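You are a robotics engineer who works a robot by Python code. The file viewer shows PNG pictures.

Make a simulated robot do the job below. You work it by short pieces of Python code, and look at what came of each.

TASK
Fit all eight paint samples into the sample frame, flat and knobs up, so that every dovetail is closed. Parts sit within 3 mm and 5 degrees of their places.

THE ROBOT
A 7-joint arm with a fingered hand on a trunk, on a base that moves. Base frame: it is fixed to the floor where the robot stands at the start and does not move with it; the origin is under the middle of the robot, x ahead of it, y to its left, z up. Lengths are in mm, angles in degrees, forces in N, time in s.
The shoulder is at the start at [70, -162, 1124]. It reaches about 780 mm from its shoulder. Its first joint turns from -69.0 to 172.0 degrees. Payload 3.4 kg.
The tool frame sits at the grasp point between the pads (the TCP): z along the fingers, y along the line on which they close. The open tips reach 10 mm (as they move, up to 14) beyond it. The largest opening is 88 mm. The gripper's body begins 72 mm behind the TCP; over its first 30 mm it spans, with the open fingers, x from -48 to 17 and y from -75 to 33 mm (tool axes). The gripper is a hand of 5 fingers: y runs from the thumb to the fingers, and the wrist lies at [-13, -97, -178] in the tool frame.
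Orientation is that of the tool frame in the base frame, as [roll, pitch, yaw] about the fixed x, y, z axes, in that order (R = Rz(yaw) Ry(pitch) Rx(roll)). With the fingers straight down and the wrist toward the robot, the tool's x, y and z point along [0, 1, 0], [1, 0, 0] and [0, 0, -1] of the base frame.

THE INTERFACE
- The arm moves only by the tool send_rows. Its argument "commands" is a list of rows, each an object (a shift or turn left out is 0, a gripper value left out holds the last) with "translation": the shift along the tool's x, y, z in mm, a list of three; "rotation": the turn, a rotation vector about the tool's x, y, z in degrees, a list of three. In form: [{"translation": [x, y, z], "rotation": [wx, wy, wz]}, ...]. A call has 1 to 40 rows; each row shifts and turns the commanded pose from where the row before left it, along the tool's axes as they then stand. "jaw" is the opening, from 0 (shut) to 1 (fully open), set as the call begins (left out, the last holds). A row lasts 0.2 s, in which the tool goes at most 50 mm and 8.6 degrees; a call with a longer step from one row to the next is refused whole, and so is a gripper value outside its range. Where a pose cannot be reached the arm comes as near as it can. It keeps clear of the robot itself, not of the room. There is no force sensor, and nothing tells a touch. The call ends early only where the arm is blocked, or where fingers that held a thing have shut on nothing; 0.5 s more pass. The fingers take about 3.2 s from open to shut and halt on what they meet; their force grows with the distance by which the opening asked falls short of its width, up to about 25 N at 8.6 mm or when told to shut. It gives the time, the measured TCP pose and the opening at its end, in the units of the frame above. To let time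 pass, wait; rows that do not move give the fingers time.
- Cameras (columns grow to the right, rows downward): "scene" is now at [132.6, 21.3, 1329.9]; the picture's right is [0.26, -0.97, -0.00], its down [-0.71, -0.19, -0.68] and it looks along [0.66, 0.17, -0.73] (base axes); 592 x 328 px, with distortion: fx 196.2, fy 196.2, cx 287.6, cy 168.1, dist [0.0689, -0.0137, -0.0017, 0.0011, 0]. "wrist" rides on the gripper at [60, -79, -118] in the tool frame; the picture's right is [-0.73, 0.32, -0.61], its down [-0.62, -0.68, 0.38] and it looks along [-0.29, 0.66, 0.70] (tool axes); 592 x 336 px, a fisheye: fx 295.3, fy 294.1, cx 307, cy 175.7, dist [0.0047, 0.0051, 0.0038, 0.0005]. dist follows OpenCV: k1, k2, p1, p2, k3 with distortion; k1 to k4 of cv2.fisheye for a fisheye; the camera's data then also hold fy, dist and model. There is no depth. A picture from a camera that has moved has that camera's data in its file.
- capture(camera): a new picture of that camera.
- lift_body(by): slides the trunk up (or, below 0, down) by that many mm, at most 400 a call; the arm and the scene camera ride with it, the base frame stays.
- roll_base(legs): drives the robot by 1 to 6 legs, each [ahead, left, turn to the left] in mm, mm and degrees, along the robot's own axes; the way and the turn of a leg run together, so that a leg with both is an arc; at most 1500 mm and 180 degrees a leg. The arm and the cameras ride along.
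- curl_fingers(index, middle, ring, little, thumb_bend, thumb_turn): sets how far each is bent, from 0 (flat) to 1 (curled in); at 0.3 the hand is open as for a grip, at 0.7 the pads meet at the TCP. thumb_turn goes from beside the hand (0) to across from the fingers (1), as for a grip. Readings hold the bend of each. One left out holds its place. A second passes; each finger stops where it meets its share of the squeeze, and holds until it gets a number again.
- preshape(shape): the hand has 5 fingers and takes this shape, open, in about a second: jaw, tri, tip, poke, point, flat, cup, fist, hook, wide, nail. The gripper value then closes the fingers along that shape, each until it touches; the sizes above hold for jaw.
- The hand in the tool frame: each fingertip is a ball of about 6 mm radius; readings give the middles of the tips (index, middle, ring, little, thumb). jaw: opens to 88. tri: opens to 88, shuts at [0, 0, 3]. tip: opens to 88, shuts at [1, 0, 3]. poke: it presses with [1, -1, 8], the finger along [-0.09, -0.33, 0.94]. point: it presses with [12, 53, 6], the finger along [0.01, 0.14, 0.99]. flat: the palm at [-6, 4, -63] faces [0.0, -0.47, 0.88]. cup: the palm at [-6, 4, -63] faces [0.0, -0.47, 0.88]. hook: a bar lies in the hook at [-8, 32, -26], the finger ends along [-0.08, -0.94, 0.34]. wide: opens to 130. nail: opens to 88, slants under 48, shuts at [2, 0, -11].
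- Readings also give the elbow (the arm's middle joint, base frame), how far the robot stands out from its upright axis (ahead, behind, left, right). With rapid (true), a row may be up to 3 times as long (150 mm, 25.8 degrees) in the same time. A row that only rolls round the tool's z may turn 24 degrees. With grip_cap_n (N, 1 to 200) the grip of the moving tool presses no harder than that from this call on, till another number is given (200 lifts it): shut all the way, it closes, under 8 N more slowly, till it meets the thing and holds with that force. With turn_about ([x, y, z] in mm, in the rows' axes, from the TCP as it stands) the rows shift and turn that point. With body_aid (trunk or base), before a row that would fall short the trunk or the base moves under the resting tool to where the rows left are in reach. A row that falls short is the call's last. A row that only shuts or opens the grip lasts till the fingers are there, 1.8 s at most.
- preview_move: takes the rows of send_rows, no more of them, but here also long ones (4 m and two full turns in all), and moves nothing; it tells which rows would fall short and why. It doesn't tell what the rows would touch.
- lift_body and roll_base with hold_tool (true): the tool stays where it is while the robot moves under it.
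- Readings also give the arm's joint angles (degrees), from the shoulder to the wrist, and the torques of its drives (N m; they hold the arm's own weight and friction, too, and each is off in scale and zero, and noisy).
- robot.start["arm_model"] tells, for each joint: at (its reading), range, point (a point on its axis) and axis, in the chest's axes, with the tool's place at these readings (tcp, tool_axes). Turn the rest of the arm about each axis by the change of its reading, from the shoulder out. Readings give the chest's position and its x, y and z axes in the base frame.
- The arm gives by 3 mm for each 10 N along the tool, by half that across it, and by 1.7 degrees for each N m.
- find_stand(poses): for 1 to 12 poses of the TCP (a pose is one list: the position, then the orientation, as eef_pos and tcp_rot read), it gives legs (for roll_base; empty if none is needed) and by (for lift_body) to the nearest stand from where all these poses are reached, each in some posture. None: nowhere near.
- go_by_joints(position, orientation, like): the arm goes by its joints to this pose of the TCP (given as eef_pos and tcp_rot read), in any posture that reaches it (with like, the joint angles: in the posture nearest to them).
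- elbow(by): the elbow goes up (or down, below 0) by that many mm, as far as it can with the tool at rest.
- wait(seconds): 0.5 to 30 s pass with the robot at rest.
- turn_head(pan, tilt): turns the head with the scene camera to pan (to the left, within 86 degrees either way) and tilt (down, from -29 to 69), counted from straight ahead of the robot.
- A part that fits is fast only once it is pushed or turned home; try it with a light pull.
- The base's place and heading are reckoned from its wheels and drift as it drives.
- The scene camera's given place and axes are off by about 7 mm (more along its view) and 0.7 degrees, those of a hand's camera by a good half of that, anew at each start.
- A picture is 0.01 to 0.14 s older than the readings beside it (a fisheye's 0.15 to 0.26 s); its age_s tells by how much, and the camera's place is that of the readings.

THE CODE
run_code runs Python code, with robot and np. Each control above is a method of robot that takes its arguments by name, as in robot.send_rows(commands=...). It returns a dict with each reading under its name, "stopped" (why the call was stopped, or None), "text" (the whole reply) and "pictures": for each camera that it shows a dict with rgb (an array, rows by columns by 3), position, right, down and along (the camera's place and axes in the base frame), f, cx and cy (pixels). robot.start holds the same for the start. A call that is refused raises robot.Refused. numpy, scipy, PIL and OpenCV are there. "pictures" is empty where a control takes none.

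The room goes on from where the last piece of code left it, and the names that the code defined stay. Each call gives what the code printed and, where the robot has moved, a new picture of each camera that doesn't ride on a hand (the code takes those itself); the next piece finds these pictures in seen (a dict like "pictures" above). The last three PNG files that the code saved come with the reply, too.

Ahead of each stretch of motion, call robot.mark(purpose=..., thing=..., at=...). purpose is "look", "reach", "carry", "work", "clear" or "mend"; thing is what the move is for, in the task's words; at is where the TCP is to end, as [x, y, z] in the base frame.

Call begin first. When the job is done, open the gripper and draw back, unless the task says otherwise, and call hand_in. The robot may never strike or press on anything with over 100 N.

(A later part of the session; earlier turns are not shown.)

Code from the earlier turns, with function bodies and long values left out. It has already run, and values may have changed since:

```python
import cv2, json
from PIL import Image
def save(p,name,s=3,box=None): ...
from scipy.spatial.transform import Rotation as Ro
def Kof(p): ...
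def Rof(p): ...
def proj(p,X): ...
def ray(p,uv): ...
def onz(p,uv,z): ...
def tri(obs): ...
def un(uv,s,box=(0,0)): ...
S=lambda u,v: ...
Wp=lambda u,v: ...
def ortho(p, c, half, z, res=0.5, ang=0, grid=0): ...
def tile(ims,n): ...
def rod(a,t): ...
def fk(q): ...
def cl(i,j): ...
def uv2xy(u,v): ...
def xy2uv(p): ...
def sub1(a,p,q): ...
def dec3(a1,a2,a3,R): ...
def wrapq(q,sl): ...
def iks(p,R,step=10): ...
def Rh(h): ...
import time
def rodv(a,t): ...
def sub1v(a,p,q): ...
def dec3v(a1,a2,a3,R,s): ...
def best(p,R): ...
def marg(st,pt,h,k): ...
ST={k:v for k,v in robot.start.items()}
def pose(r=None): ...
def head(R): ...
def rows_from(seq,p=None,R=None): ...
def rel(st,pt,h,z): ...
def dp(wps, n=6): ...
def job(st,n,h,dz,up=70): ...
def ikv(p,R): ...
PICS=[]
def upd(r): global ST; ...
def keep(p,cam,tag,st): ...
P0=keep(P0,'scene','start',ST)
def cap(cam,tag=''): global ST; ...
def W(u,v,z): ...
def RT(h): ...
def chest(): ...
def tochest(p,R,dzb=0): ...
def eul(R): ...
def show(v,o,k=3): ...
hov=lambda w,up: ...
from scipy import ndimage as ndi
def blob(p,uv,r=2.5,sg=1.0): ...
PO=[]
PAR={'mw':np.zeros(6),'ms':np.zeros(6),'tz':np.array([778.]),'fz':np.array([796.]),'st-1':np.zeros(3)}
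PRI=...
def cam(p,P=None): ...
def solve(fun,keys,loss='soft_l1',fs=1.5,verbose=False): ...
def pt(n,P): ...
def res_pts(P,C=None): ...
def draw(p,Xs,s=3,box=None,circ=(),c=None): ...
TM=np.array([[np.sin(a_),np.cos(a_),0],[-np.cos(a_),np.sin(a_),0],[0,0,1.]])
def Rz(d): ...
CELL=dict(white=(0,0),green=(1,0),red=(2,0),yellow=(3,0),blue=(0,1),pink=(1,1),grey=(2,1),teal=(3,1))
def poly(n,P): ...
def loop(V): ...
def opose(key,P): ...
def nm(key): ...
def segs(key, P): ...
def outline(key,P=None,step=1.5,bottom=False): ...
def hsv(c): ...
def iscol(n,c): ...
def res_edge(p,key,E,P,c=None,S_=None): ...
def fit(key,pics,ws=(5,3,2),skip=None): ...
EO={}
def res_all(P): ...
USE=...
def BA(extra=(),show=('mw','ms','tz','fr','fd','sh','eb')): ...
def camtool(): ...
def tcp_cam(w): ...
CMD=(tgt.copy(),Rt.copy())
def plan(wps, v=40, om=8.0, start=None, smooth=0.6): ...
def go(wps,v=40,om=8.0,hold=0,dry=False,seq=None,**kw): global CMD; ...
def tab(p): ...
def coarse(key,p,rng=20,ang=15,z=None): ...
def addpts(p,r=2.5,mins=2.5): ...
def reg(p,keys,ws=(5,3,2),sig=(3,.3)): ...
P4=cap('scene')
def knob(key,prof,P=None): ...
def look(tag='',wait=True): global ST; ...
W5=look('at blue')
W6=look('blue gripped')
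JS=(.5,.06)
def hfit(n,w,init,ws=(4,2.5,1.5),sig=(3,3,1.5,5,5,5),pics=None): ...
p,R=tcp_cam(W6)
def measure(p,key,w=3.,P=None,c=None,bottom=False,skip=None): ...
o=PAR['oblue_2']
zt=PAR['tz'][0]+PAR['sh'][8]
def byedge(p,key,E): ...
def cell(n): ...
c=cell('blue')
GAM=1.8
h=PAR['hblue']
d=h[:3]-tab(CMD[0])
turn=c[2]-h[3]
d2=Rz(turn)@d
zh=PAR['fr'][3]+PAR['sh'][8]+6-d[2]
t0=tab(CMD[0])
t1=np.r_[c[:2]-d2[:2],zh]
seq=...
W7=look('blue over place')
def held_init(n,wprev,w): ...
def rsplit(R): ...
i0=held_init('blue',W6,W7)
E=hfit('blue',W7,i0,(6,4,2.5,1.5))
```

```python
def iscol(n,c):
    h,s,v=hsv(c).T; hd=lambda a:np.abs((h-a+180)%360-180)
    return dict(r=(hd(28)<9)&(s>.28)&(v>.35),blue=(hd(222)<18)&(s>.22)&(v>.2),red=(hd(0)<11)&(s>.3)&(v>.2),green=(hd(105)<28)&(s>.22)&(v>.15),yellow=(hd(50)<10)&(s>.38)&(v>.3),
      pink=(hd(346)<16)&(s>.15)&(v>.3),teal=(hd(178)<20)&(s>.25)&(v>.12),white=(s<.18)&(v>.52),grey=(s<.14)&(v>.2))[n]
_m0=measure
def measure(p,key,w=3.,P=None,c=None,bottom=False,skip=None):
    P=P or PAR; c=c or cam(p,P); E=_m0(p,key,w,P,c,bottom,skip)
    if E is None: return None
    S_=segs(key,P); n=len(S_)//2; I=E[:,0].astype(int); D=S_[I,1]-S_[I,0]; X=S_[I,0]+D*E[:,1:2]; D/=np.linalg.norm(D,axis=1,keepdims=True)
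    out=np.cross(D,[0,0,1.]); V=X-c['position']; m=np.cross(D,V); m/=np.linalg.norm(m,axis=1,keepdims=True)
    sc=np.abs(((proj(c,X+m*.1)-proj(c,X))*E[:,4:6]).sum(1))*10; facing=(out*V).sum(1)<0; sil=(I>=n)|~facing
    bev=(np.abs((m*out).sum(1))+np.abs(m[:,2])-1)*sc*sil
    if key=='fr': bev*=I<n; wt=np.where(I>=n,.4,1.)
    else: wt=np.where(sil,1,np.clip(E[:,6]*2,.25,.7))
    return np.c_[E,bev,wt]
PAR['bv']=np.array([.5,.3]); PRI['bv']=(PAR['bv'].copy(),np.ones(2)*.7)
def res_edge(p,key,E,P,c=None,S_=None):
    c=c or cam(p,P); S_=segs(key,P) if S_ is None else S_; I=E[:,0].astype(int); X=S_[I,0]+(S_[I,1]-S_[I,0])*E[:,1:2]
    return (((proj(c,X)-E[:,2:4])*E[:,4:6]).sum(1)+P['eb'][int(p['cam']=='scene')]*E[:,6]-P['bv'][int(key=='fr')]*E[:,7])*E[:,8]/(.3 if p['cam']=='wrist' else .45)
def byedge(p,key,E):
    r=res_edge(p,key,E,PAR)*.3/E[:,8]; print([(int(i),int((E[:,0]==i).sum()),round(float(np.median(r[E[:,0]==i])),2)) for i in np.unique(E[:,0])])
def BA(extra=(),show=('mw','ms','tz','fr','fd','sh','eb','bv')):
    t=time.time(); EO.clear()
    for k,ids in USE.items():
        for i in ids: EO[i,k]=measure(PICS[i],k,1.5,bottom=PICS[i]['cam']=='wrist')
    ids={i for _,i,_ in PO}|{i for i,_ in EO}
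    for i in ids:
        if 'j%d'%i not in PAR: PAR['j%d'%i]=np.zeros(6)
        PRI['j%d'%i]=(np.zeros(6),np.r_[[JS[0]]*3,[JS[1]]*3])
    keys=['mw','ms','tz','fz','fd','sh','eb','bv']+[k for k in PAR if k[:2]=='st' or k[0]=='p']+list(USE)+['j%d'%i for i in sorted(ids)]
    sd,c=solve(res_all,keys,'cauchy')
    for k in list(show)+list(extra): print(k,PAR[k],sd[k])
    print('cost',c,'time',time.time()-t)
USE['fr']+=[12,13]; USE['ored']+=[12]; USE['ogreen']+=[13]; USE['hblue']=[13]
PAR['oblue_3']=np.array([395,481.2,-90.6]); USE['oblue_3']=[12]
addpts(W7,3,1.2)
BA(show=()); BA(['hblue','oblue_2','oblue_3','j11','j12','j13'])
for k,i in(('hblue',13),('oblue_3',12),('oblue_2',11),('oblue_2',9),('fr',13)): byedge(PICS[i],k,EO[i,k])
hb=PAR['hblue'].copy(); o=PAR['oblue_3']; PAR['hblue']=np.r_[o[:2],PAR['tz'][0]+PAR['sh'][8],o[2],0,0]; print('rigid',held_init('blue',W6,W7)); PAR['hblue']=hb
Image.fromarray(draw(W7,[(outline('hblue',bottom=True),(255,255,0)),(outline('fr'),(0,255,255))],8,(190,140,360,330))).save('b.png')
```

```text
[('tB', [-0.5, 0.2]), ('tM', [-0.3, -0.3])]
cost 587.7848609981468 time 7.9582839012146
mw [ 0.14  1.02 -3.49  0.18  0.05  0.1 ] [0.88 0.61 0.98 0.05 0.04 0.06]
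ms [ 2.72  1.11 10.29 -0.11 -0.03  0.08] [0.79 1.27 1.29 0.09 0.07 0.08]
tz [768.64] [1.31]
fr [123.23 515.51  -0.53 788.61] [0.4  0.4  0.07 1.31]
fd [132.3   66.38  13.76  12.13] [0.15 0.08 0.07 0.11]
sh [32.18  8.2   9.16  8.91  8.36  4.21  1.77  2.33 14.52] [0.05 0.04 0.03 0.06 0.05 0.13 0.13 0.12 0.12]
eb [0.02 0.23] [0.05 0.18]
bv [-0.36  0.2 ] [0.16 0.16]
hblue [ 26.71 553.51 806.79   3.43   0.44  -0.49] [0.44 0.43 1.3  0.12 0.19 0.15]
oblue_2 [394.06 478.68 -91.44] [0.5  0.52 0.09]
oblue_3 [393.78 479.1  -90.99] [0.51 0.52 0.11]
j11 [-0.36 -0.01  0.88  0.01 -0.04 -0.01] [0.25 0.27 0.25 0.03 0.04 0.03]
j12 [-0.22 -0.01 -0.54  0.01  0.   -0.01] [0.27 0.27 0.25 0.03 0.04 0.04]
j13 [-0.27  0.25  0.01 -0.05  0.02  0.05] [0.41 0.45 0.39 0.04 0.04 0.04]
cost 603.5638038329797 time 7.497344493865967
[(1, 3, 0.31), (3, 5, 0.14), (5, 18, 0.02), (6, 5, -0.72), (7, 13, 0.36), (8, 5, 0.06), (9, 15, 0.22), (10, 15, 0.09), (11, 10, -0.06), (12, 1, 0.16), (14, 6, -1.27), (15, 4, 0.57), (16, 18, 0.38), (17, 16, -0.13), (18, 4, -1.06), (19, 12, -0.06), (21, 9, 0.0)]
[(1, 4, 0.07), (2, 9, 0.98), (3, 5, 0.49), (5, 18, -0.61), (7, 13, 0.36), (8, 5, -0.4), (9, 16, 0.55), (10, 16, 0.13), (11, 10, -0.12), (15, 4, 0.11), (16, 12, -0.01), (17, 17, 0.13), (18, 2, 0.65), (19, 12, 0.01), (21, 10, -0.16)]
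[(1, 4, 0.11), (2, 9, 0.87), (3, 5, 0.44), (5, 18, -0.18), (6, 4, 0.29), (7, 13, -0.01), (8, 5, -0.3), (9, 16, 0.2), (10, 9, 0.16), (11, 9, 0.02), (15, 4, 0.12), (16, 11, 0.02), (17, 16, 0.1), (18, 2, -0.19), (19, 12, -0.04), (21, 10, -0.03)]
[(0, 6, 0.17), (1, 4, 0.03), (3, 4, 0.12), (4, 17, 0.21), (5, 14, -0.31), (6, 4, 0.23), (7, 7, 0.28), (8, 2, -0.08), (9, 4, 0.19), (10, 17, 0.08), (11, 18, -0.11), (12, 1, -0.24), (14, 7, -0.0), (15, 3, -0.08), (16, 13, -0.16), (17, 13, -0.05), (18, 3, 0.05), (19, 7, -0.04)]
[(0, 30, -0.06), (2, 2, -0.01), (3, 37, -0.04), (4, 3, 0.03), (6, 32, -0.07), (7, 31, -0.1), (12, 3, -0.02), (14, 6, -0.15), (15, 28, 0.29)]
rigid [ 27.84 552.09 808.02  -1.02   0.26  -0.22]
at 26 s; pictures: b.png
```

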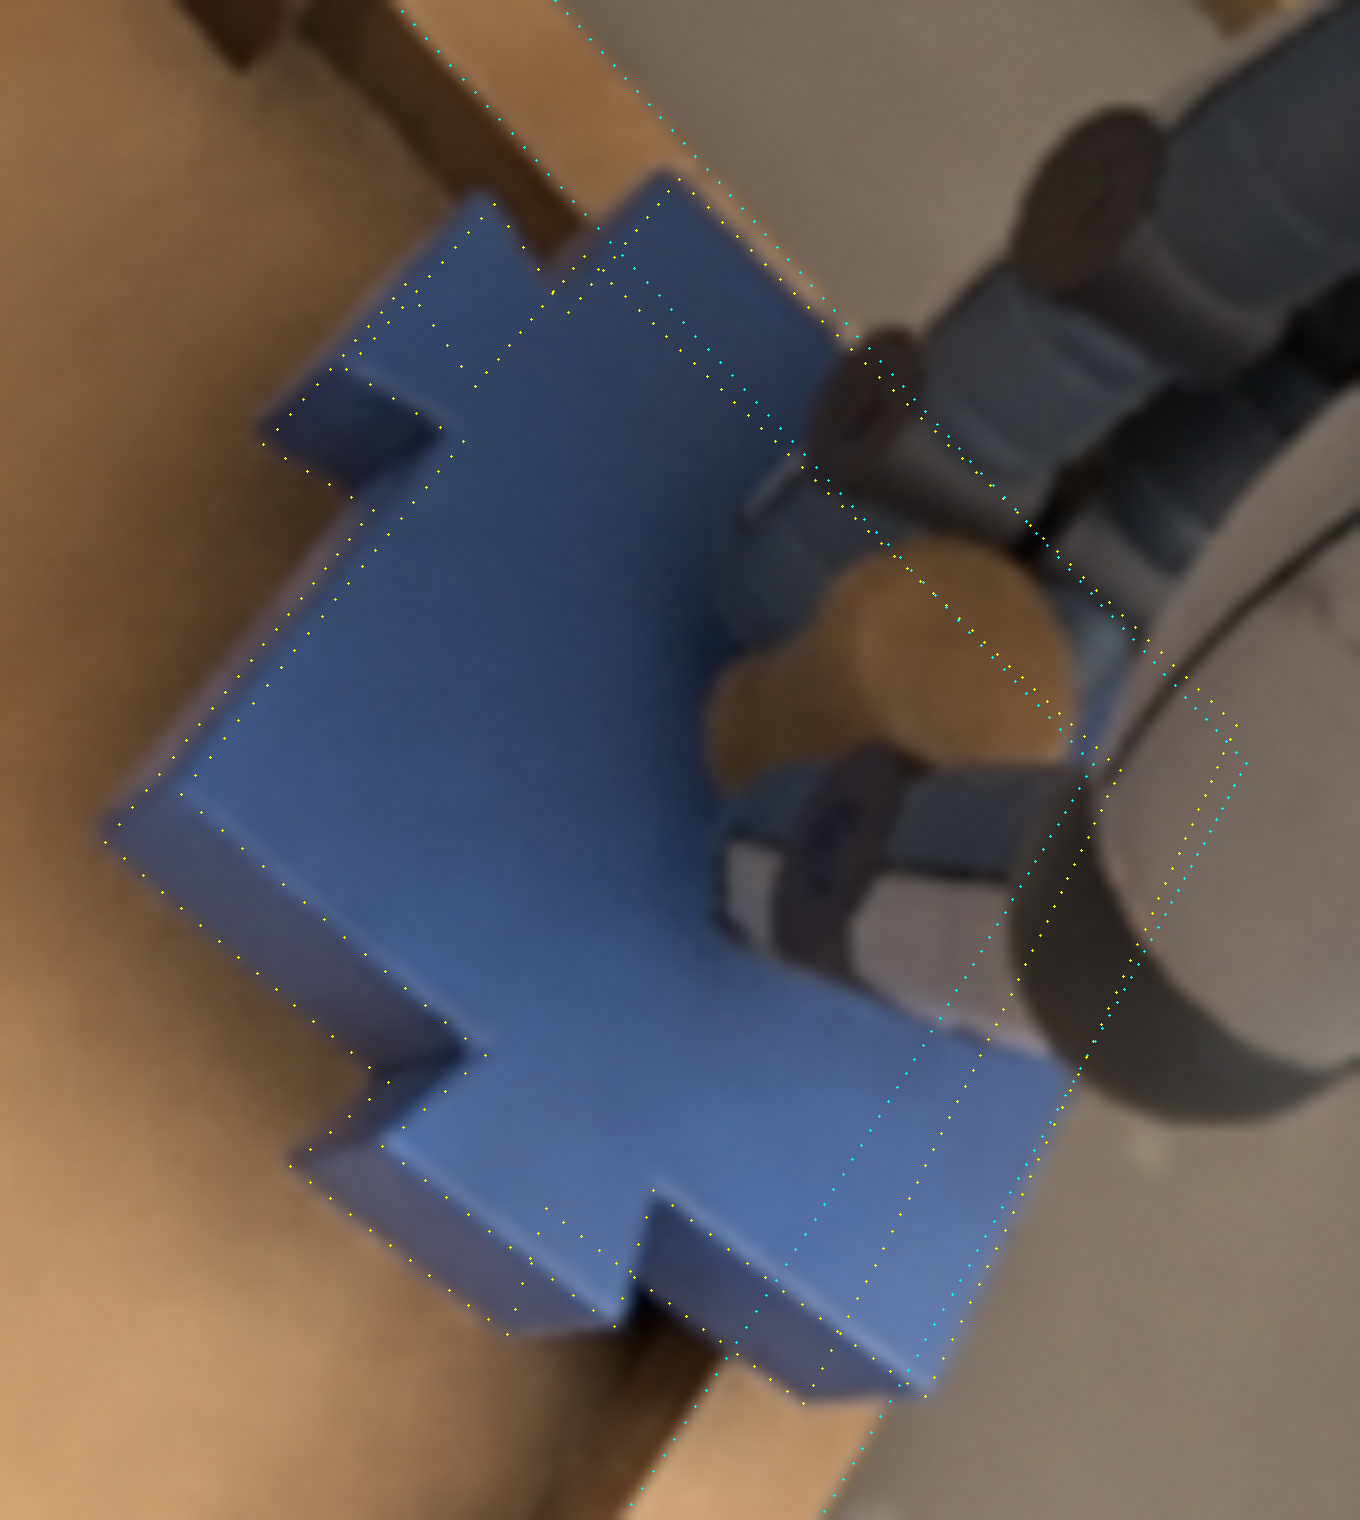

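```python
def hfit(n,w,init,ws=(6,4,2.5,1.5),dsig=.35,tsig=3.,zfix=None):
    key='h'+n; PAR[key]=np.array(init,float); PRI[key]=(PAR[key].copy(),np.array([3,3,3,6,tsig,tsig],float)); c=cam(w); cp=tab(c['position']); d0=np.linalg.norm(PAR[key][:3]-cp)
    for x in ws:
        E=measure(w,key,x,c=c,bottom=x<3)
        f=lambda P:np.r_[res_edge(w,key,E,P,c),np.full(12,(np.linalg.norm(P[key][:3]-cp)-d0)/dsig if zfix is None else (P[key][2]-zfix)/.2)]
        sd,_=solve(f,[key],'cauchy' if x<=3 else 'soft_l1')
    r=f(PAR); print(key,PAR[key],'n',len(r),'mad %.2f'%(np.median(np.abs(r[:-12]))*.3),'dist %.2f -> %.2f'%(d0,np.linalg.norm(PAR[key][:3]-cp))); return E
def aim(n,tg,z,tilt=1.0):
    # hand pose that brings the held sample's top centre to tg=(u,v,yaw) at height z, level
    h=PAR['h'+n]; D=Rz((tg[2]-h[3]+180)%360-180)@Ro.from_rotvec([-h[4]*tilt,-h[5]*tilt,0],degrees=True).as_matrix()
    p=np.r_[tg[:2],z]+D@(tab(CMD[0])-h[:3]); return TM@p,TM@D@TM.T@CMD[1]
def zrim(): return PAR['fr'][3]+PAR['sh'][8]
def zseat(): return PAR['fr'][3]-PAR['fd'][3]+PAR['sh'][8]
def hview(n,w,others=(),name='b.png'):
    Image.fromarray(draw(w,[(outline('h'+n,bottom=True),(255,255,0))]+[(outline(k),(0,255,255)) for k in['fr']+list(others)],6,(130,100,420,336))).save(name)
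hfit('blue',W7,[27.84,552.09,808.02,3,0,0]); hfit('blue',W7,PAR['hblue'],(2.5,1.5),.2)
tg=cell('blue'); print(tg,zrim(),zseat())
go([aim('blue',tg+[.3,-.3,0],zrim()+2,0.5)],v=3,om=2)
W8=look('blue aligned'); reg(W8,['fr'],(3,1.5),JS)
i0=held_init('blue',W7,W8); print('rigid',i0); hfit('blue',W8,i0,dsig=.2); hview('blue',W8)
```

```text
hblue [ 27.32 552.52 808.12   3.48   0.66  -1.28] n 169 mad 0.13 dist 164.93 -> 165.25
hblue [ 27.3  552.55 808.06   3.49   0.64  -1.27] n 169 mad 0.12 dist 165.25 -> 165.32
[ 24.65 549.38  -0.53] 803.1308832367704 791.0054791913146
t 26.8 stop None pos [530.4, 144.1, 816.8] rot [179.2, -0.1, -156.6] gap 3.4 q [29.2, 22.4, -65.4, 73.5, 74.6, -50.1, -67.0] chest [175.3, 22.9, 1353.2] base [174.6, 23.4, 17.9]
rows 4 err [ 0.76  0.36 -0.66] [ 0.15 -0.05 -0.24]
pic 14 tcp by cam [ 24.17 548.14 817.37] -cmd [ 0.08 -0.13 -0.09] [-0.04  0.19 -0.22] gap 3.9
reg 14 shift [-0.53  1.32 -0.31] turn [ 0.07  0.02 -0.03] n 132 mad 0.08
rigid [ 24.68 548.47 805.61  -0.7    0.27  -0.41]
hblue [ 24.6  548.17 805.54   2.02   0.15  -0.07] n 187 mad 0.11 dist 165.32 -> 165.33
at 27 s; pictures: scene, b.png
```

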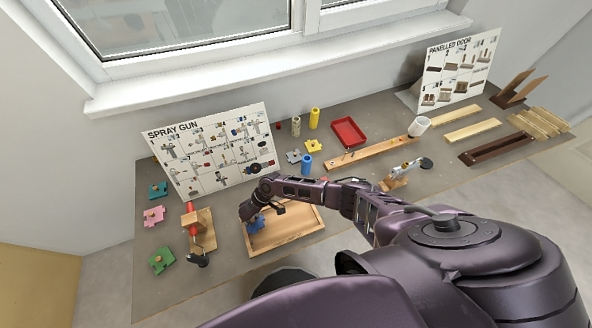

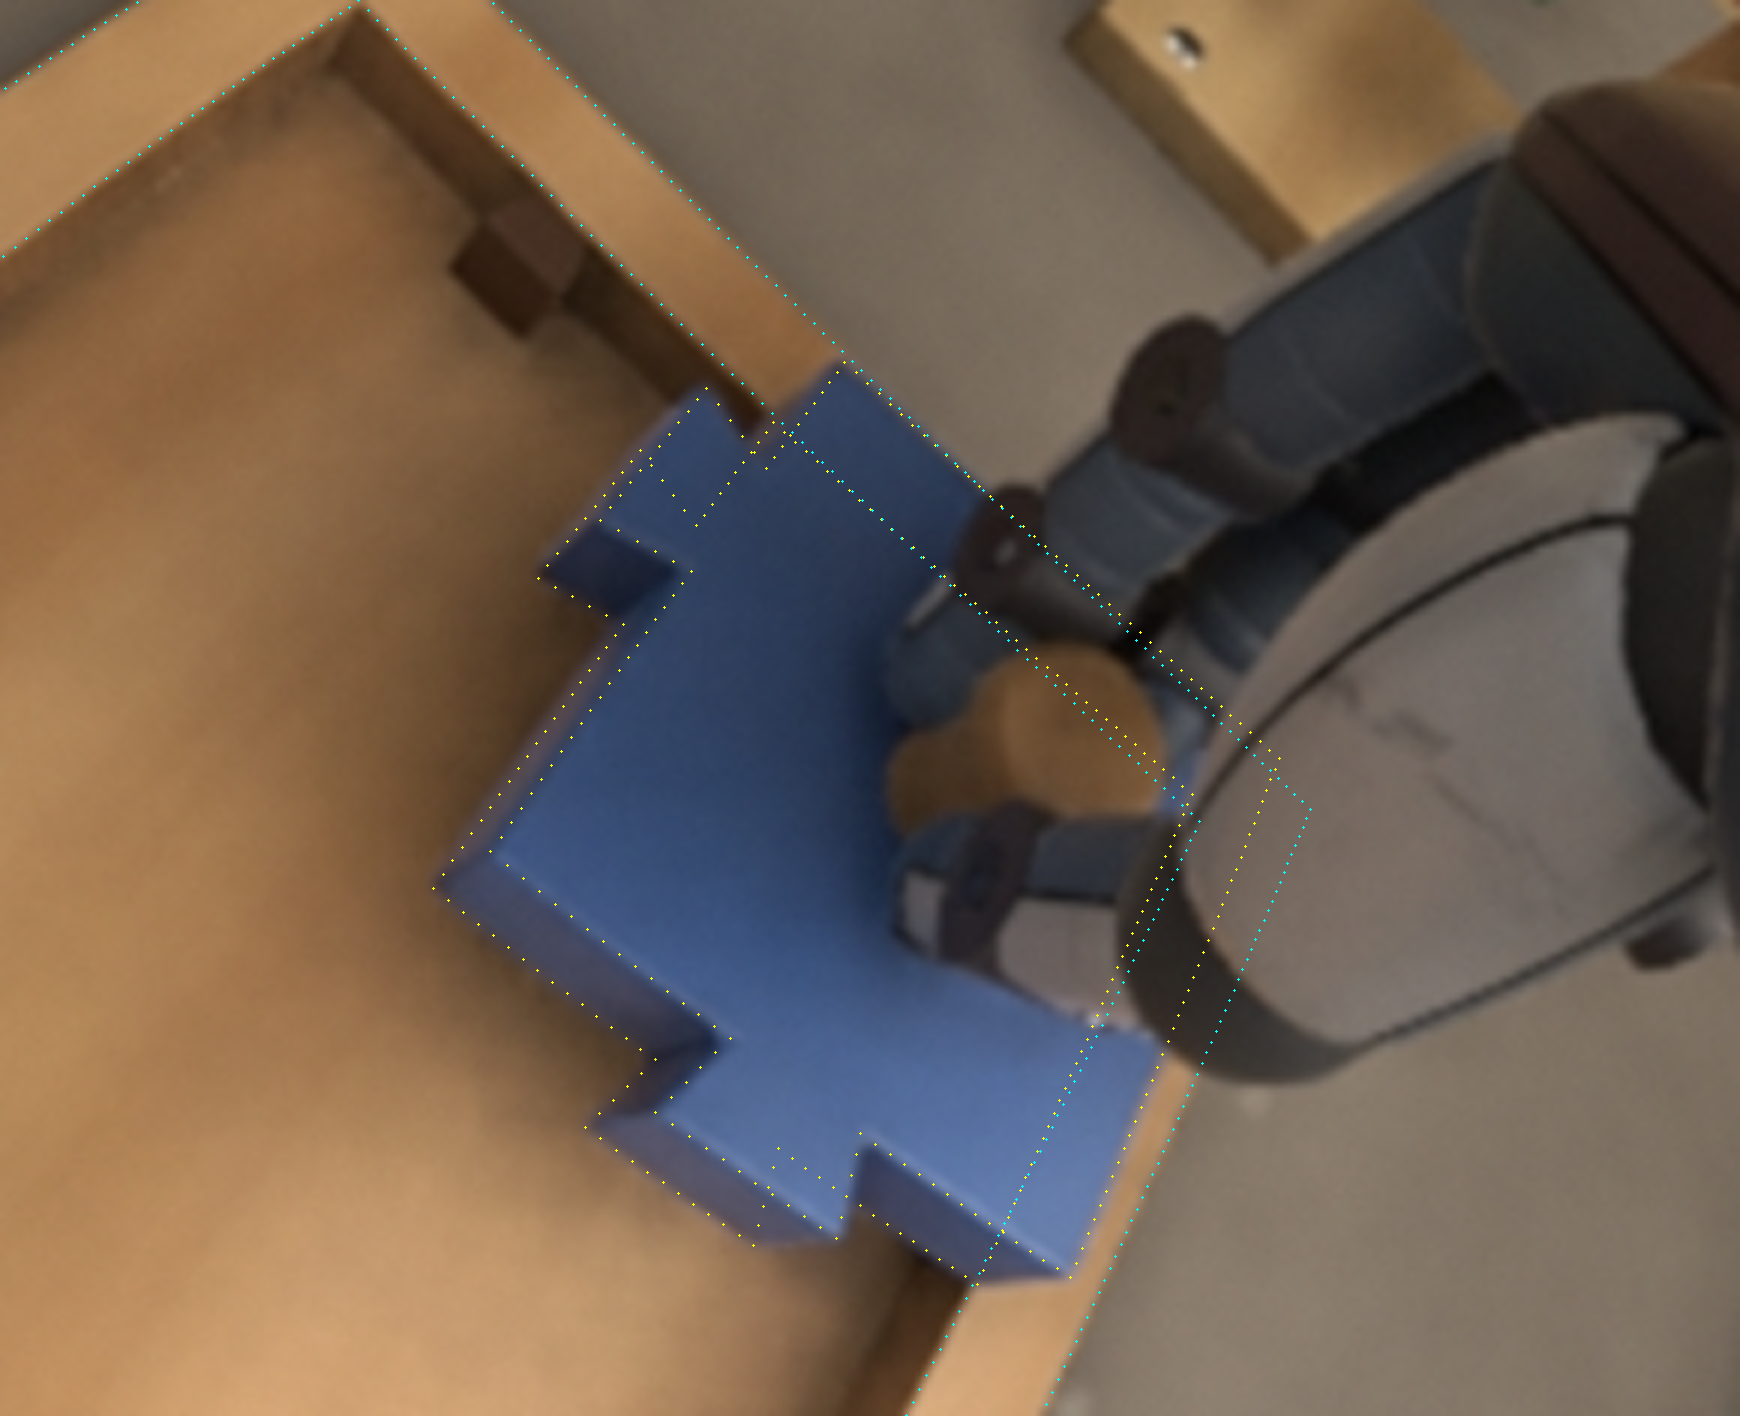

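```python
wp=W8
for k in range(2):
    w=look('blue creep'); reg(w,['fr'],(3,1.5),JS); i0=held_init('blue',wp,w); print('rigid',i0); hfit('blue',w,i0,dsig=.2); wp=w; print(ST['t'],ST['fingertips'],ST['bend'])
ims=[draw(p,[],9,(265,190,335,270)) for p in(W6,W7,W8,wp)]
Image.fromarray(tile(ims,2)).save('a.png')
```

```text
pic 15 tcp by cam [ 24.2  548.3  817.47] -cmd [0.11 0.03 0.01] [-0.03  0.18 -0.21] gap 3.9
reg 15 shift [-0.48  1.29 -0.41] turn [ 0.06  0.02 -0.03] n 132 mad 0.07
rigid [ 24.69 548.2  805.52   2.03   0.14  -0.07]
hblue [ 24.71 548.19 805.5    1.9    0.16  -0.02] n 182 mad 0.10 dist 165.33 -> 165.33
27.8 [[10.2, 4.6, 4.5], [-8.7, 3.8, 3.5], [-21.5, -2.8, -54.8], [-31.1, -4.0, -58.9], [0.3, -11.8, 1.7]] [0.69, 0.71, 1.0, 1.0, 0.64, 1.0]
pic 16 tcp by cam [ 24.2  548.36 817.38] -cmd [ 0.11  0.1  -0.08] [-0.02  0.17 -0.21] gap 3.9
reg 16 shift [-0.49  1.26 -0.33] turn [ 0.07  0.01 -0.03] n 132 mad 0.08
rigid [ 24.7  548.19 805.49   1.89   0.17  -0.02]
hblue [ 24.7  548.22 805.49   1.89   0.16  -0.02] n 179 mad 0.09 dist 165.33 -> 165.34
28.3 [[10.2, 4.6, 4.5], [-8.7, 3.8, 3.5], [-21.5, -2.8, -54.8], [-31.1, -4.0, -58.9], [0.3, -11.8, 1.7]] [0.69, 0.71, 1.0, 1.0, 0.64, 1.0]
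at 28 s; pictures: scene, a.png
```

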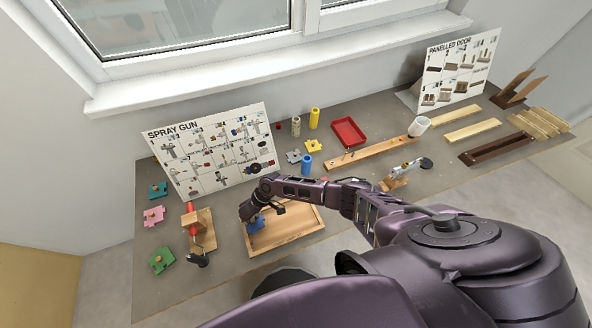

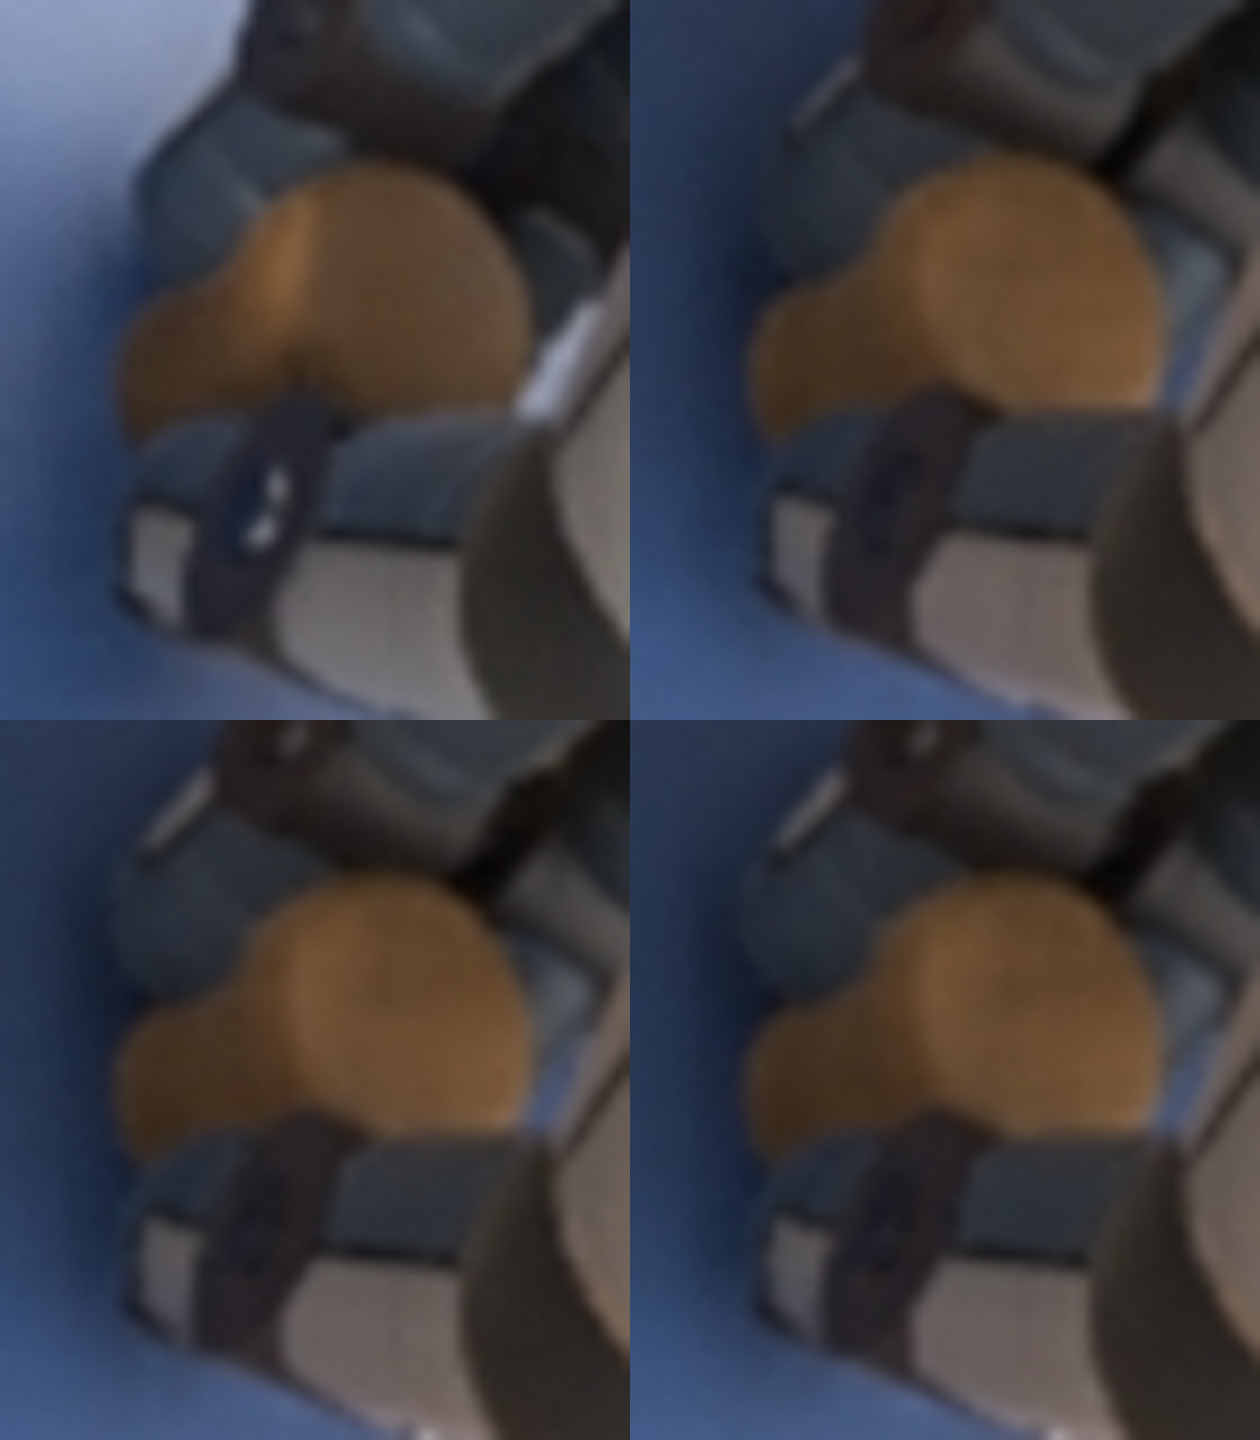

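```python
go([aim('blue',tg+[.6,-.6,0],zrim()+1.5,0),aim('blue',tg+[.6,-.6,0],zrim()-5,0)],v=3,om=2)
W9=look('blue half in'); reg(W9,['fr'],(3,1.5),JS)
i0=held_init('blue',wp,W9); print('rigid',i0); hfit('blue',W9,i0,dsig=.2); hview('blue',W9); print(tg,ST['fingertips'])
```

```text
t 29.6 stop None pos [530.4, 145.2, 811.4] rot [179.1, -0.4, -158.7] gap 4.3 q [28.3, 22.0, -65.0, 72.2, 74.1, -48.4, -66.3] chest [175.3, 22.7, 1353.2] base [174.6, 23.4, 17.9]
rows 5 err [0.04 1.81 1.3 ] [0.14 0.26 0.08]
pic 17 tcp by cam [ 23.55 549.79 810.12] -cmd [-1.1   0.94  0.02] [-0.08  0.25  0.02] gap 4.4
reg 17 shift [ 0.27  0.13 -0.17] turn [ 0.02 -0.01 -0.01] n 140 mad 0.08
rigid [ 24.77 548.35 798.31  -0.29   0.05   0.03]
hblue [ 25.24 548.74 798.13  -3.74   0.02   0.31] n 174 mad 0.11 dist 165.34 -> 165.36
[ 24.65 549.38  -0.53] [[8.7, 5.8, 3.8], [-8.7, 3.8, 3.5], [-21.5, -2.8, -54.8], [-31.1, -4.0, -58.9], [1.3, -12.9, 2.1]]
at 30 s; pictures: scene, b.png
```

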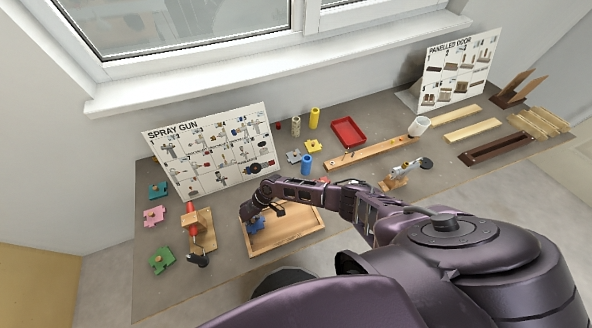

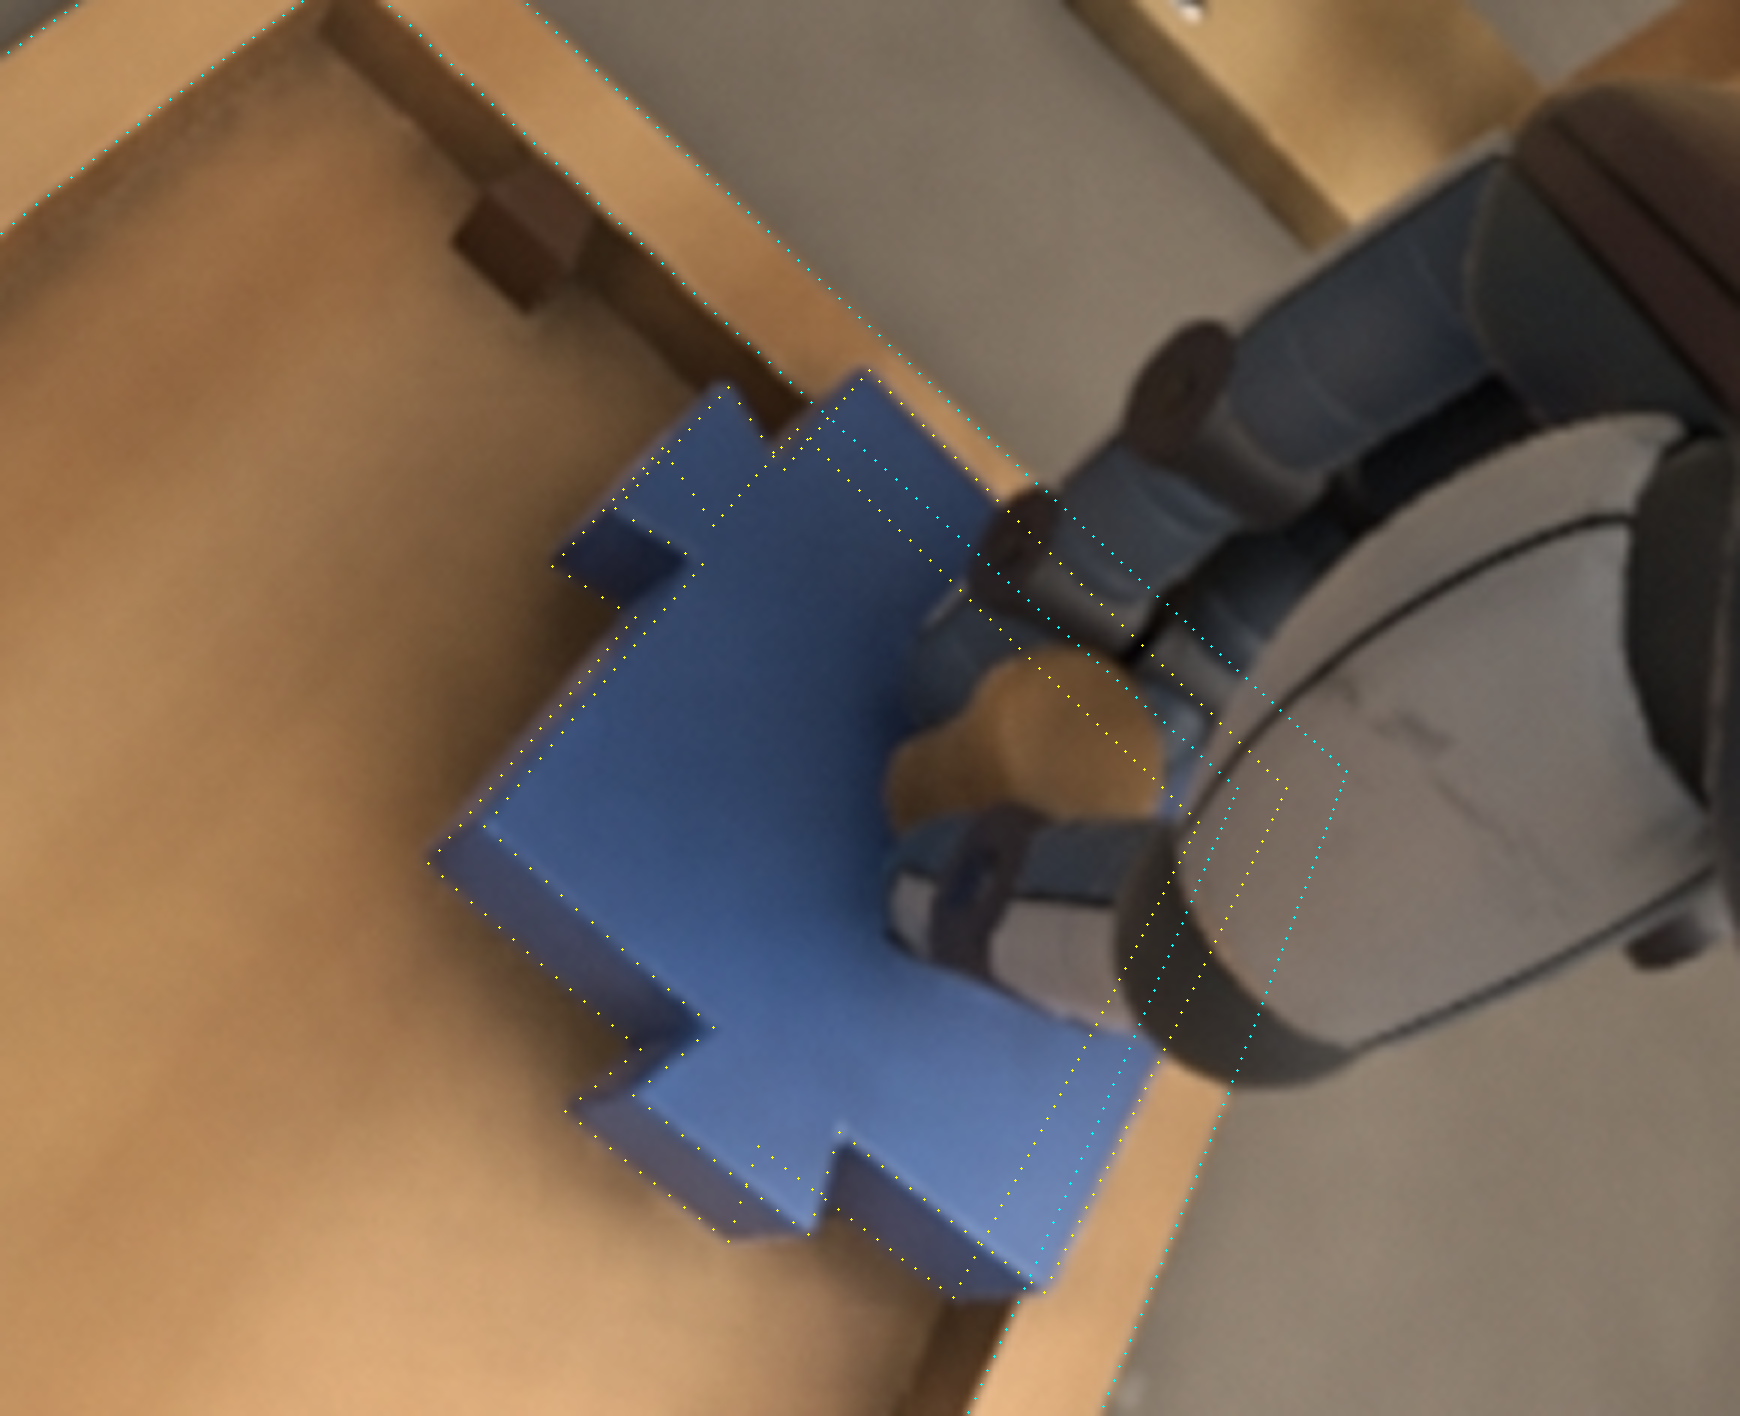

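```python
wp=W9; print(W7['st']['fingertips'])
def track(n,tag='',keys=('fr',),wait=True,**kw):
    global wp
    w=look(tag,wait); reg(w,list(keys),(4,2.5,1.5),(.8,.08)); i0=held_init(n,wp,w); print('rigid',i0); hfit(n,w,i0,**{'dsig':.2,**kw}); wp=w
    print('t',ST['t'],np.array(ST['fingertips'])[[0,1,4]].tolist(),ST['bend']); return w
for k in range(2):
    upd(robot.send_rows(commands=[{},{}])); track('blue',wait=False)
```

```text
[[9.0, 6.5, 3.8], [-8.5, 4.7, 3.1], [-21.5, -2.8, -54.8], [-31.1, -4.0, -58.9], [0.3, -11.8, 1.7]]
t 30.6 stop None pos [530.4, 145.4, 811.5] rot [179.1, -0.3, -158.7] gap 4.4 q [28.3, 22.0, -65.0, 72.3, 74.1, -48.5, -66.3] chest [175.3, 22.6, 1353.2] base [174.6, 23.4, 17.9]
pic 18 tcp by cam [ 23.48 549.9  810.23] -cmd [-1.17  1.05  0.12] [-0.07  0.24  0.04] gap 4.4
reg 18 shift [ 0.24  0.07 -0.23] turn [ 0.02 -0.01  0.01] n 139 mad 0.07
rigid [ 25.12 548.79 798.18  -3.71   0.03   0.31]
hblue [ 25.13 548.78 798.15  -3.57   0.12   0.3 ] n 172 mad 0.10 dist 165.36 -> 165.38
t 30.6 [[8.7, 5.8, 3.8], [-8.7, 3.8, 3.5], [1.3, -12.9, 2.1]] [0.69, 0.71, 1.0, 1.0, 0.64, 1.0]
t 31.1 stop None pos [530.4, 145.4, 811.5] rot [179.1, -0.3, -158.7] gap 4.4 q [28.3, 22.0, -65.0, 72.3, 74.1, -48.5, -66.3] chest [175.3, 22.7, 1353.2] base [174.6, 23.4, 17.9]
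pic 19 tcp by cam [ 23.48 549.87 810.22] -cmd [-1.16  1.02  0.12] [-0.07  0.24  0.04] gap 4.4
reg 19 shift [ 0.15  0.05 -0.23] turn [ 0.03 -0.02  0.02] n 140 mad 0.08
rigid [ 25.05 548.77 798.15  -3.56   0.13   0.29]
hblue [ 25.06 548.77 798.13  -3.56   0.13   0.22] n 172 mad 0.10 dist 165.38 -> 165.40
t 31.1 [[8.7, 5.8, 3.8], [-8.7, 3.8, 3.5], [1.3, -12.9, 2.1]] [0.69, 0.71, 1.0, 1.0, 0.64, 1.0]
at 31 s; pictures: scene
```

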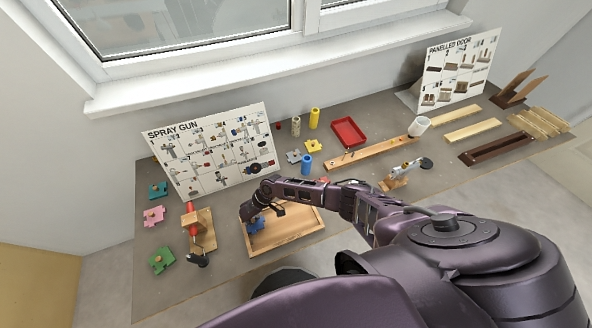

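```python
go([aim('blue',tg+[0,0,0],zseat()+3,0),aim('blue',tg,zseat()+.3,0)],v=3,om=2)
track('blue','blue down'); hview('blue',wp); print(tg,zseat())
```

```text
t 32.2 stop None pos [531.9, 144.3, 803.4] rot [179.3, -0.5, -155.9] gap 2.9 q [29.2, 20.3, -65.2, 68.2, 76.5, -49.9, -71.6] chest [175.2, 22.9, 1353.2] base [174.6, 23.4, 17.9]
rows 4 err [1.11 0.34 0.12] [-0.1   0.28 -0.15]
pic 20 tcp by cam [ 22.59 550.61 803.94] -cmd [-1.65  1.18  0.66] [-0.26 -0.18 -0.1 ] gap 2.9
reg 20 shift [ 0.93  0.6  -1.34] turn [-0.01  0.04 -0.03] n 156 mad 0.10
rigid [ 25.   550.09 790.79  -0.7   -0.1   -0.14]
hblue [ 24.81 549.96 790.84  -0.94   0.26   0.55] n 175 mad 0.10 dist 165.40 -> 165.42
t 32.7 [[8.7, 5.8, 3.8], [-8.7, 3.8, 3.5], [0.1, -13.5, 2.9]] [0.68, 0.71, 1.0, 1.0, 0.66, 1.0]
[ 24.65 549.38  -0.53] 791.0054791913146
at 33 s; pictures: scene, b.png
```

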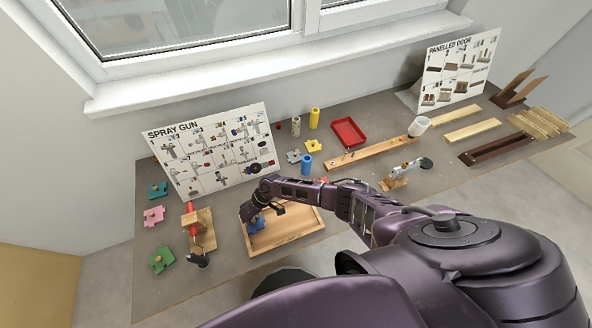

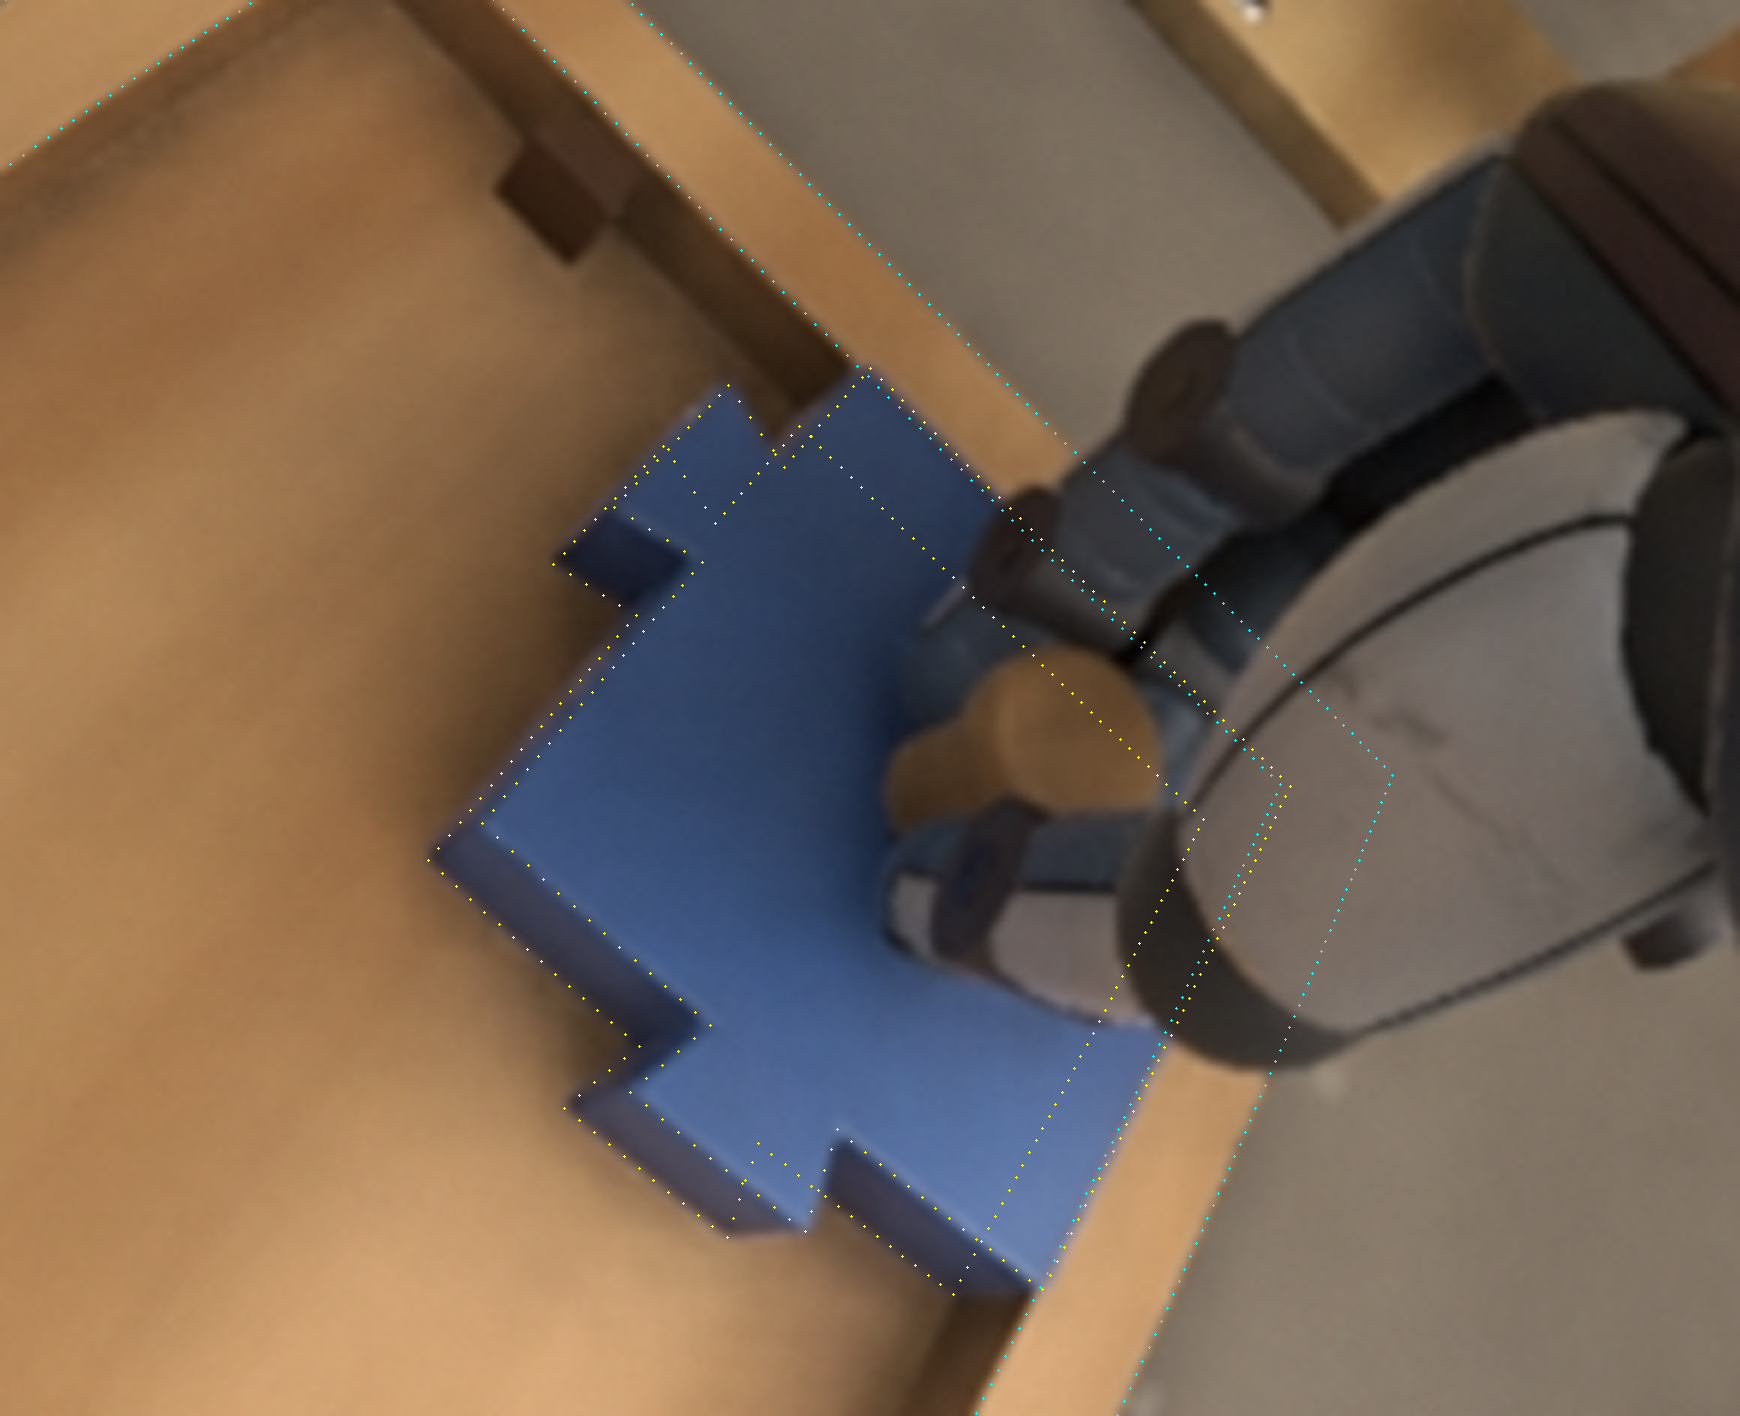

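```python
robot.mark(purpose='clear',thing='blue paint sample',at=[float(x) for x in CMD[0]+[0,0,40]])
upd(robot.send_rows(commands=[{}],jaw=0.38))
w=look('blue released'); reg(w,['fr'],(3,1.5),(.8,.08)); h=PAR['hblue']; PAR['sblue']=np.r_[h[:2],h[3]]; fit('sblue',[w],(6,4,2)); hfit('blue',w,np.r_[PAR['sblue'][:2],zseat(),PAR['sblue'][2],0,0],dsig=3); print(tg); wp=w
hview('blue',w)
Image.fromarray(np.hstack([draw(P0,[],8,(425,120,545,215)),draw(P4,[],8,(335,115,455,210))])).save('a.png')
```

```text
t 34.3 stop None pos [531.7, 144.0, 803.2] rot [179.4, -0.5, -155.9] gap 35.1 q [29.1, 20.3, -65.2, 68.2, 76.5, -49.9, -71.6] chest [175.2, 22.9, 1353.2] base [174.6, 23.4, 17.9]
pic 21 tcp by cam [ 22.73 550.4  803.84] -cmd [-1.5   0.97  0.56] [-0.28 -0.17 -0.1 ] gap 35.1
reg 21 shift [ 0.73  0.77 -1.28] turn [-0.04 -0.02 -0.03] n 151 mad 0.12
sblue [ 24.95 549.75  -0.89] sd [0.04 0.05 0.08] n 113 mad px 0.13
hblue [ 24.55 550.36 790.25  -1.12   0.58   0.91] n 167 mad 0.11 dist 165.10 -> 166.09
[ 24.65 549.38  -0.53]
at 35 s; pictures: scene, b.png, a.png
```

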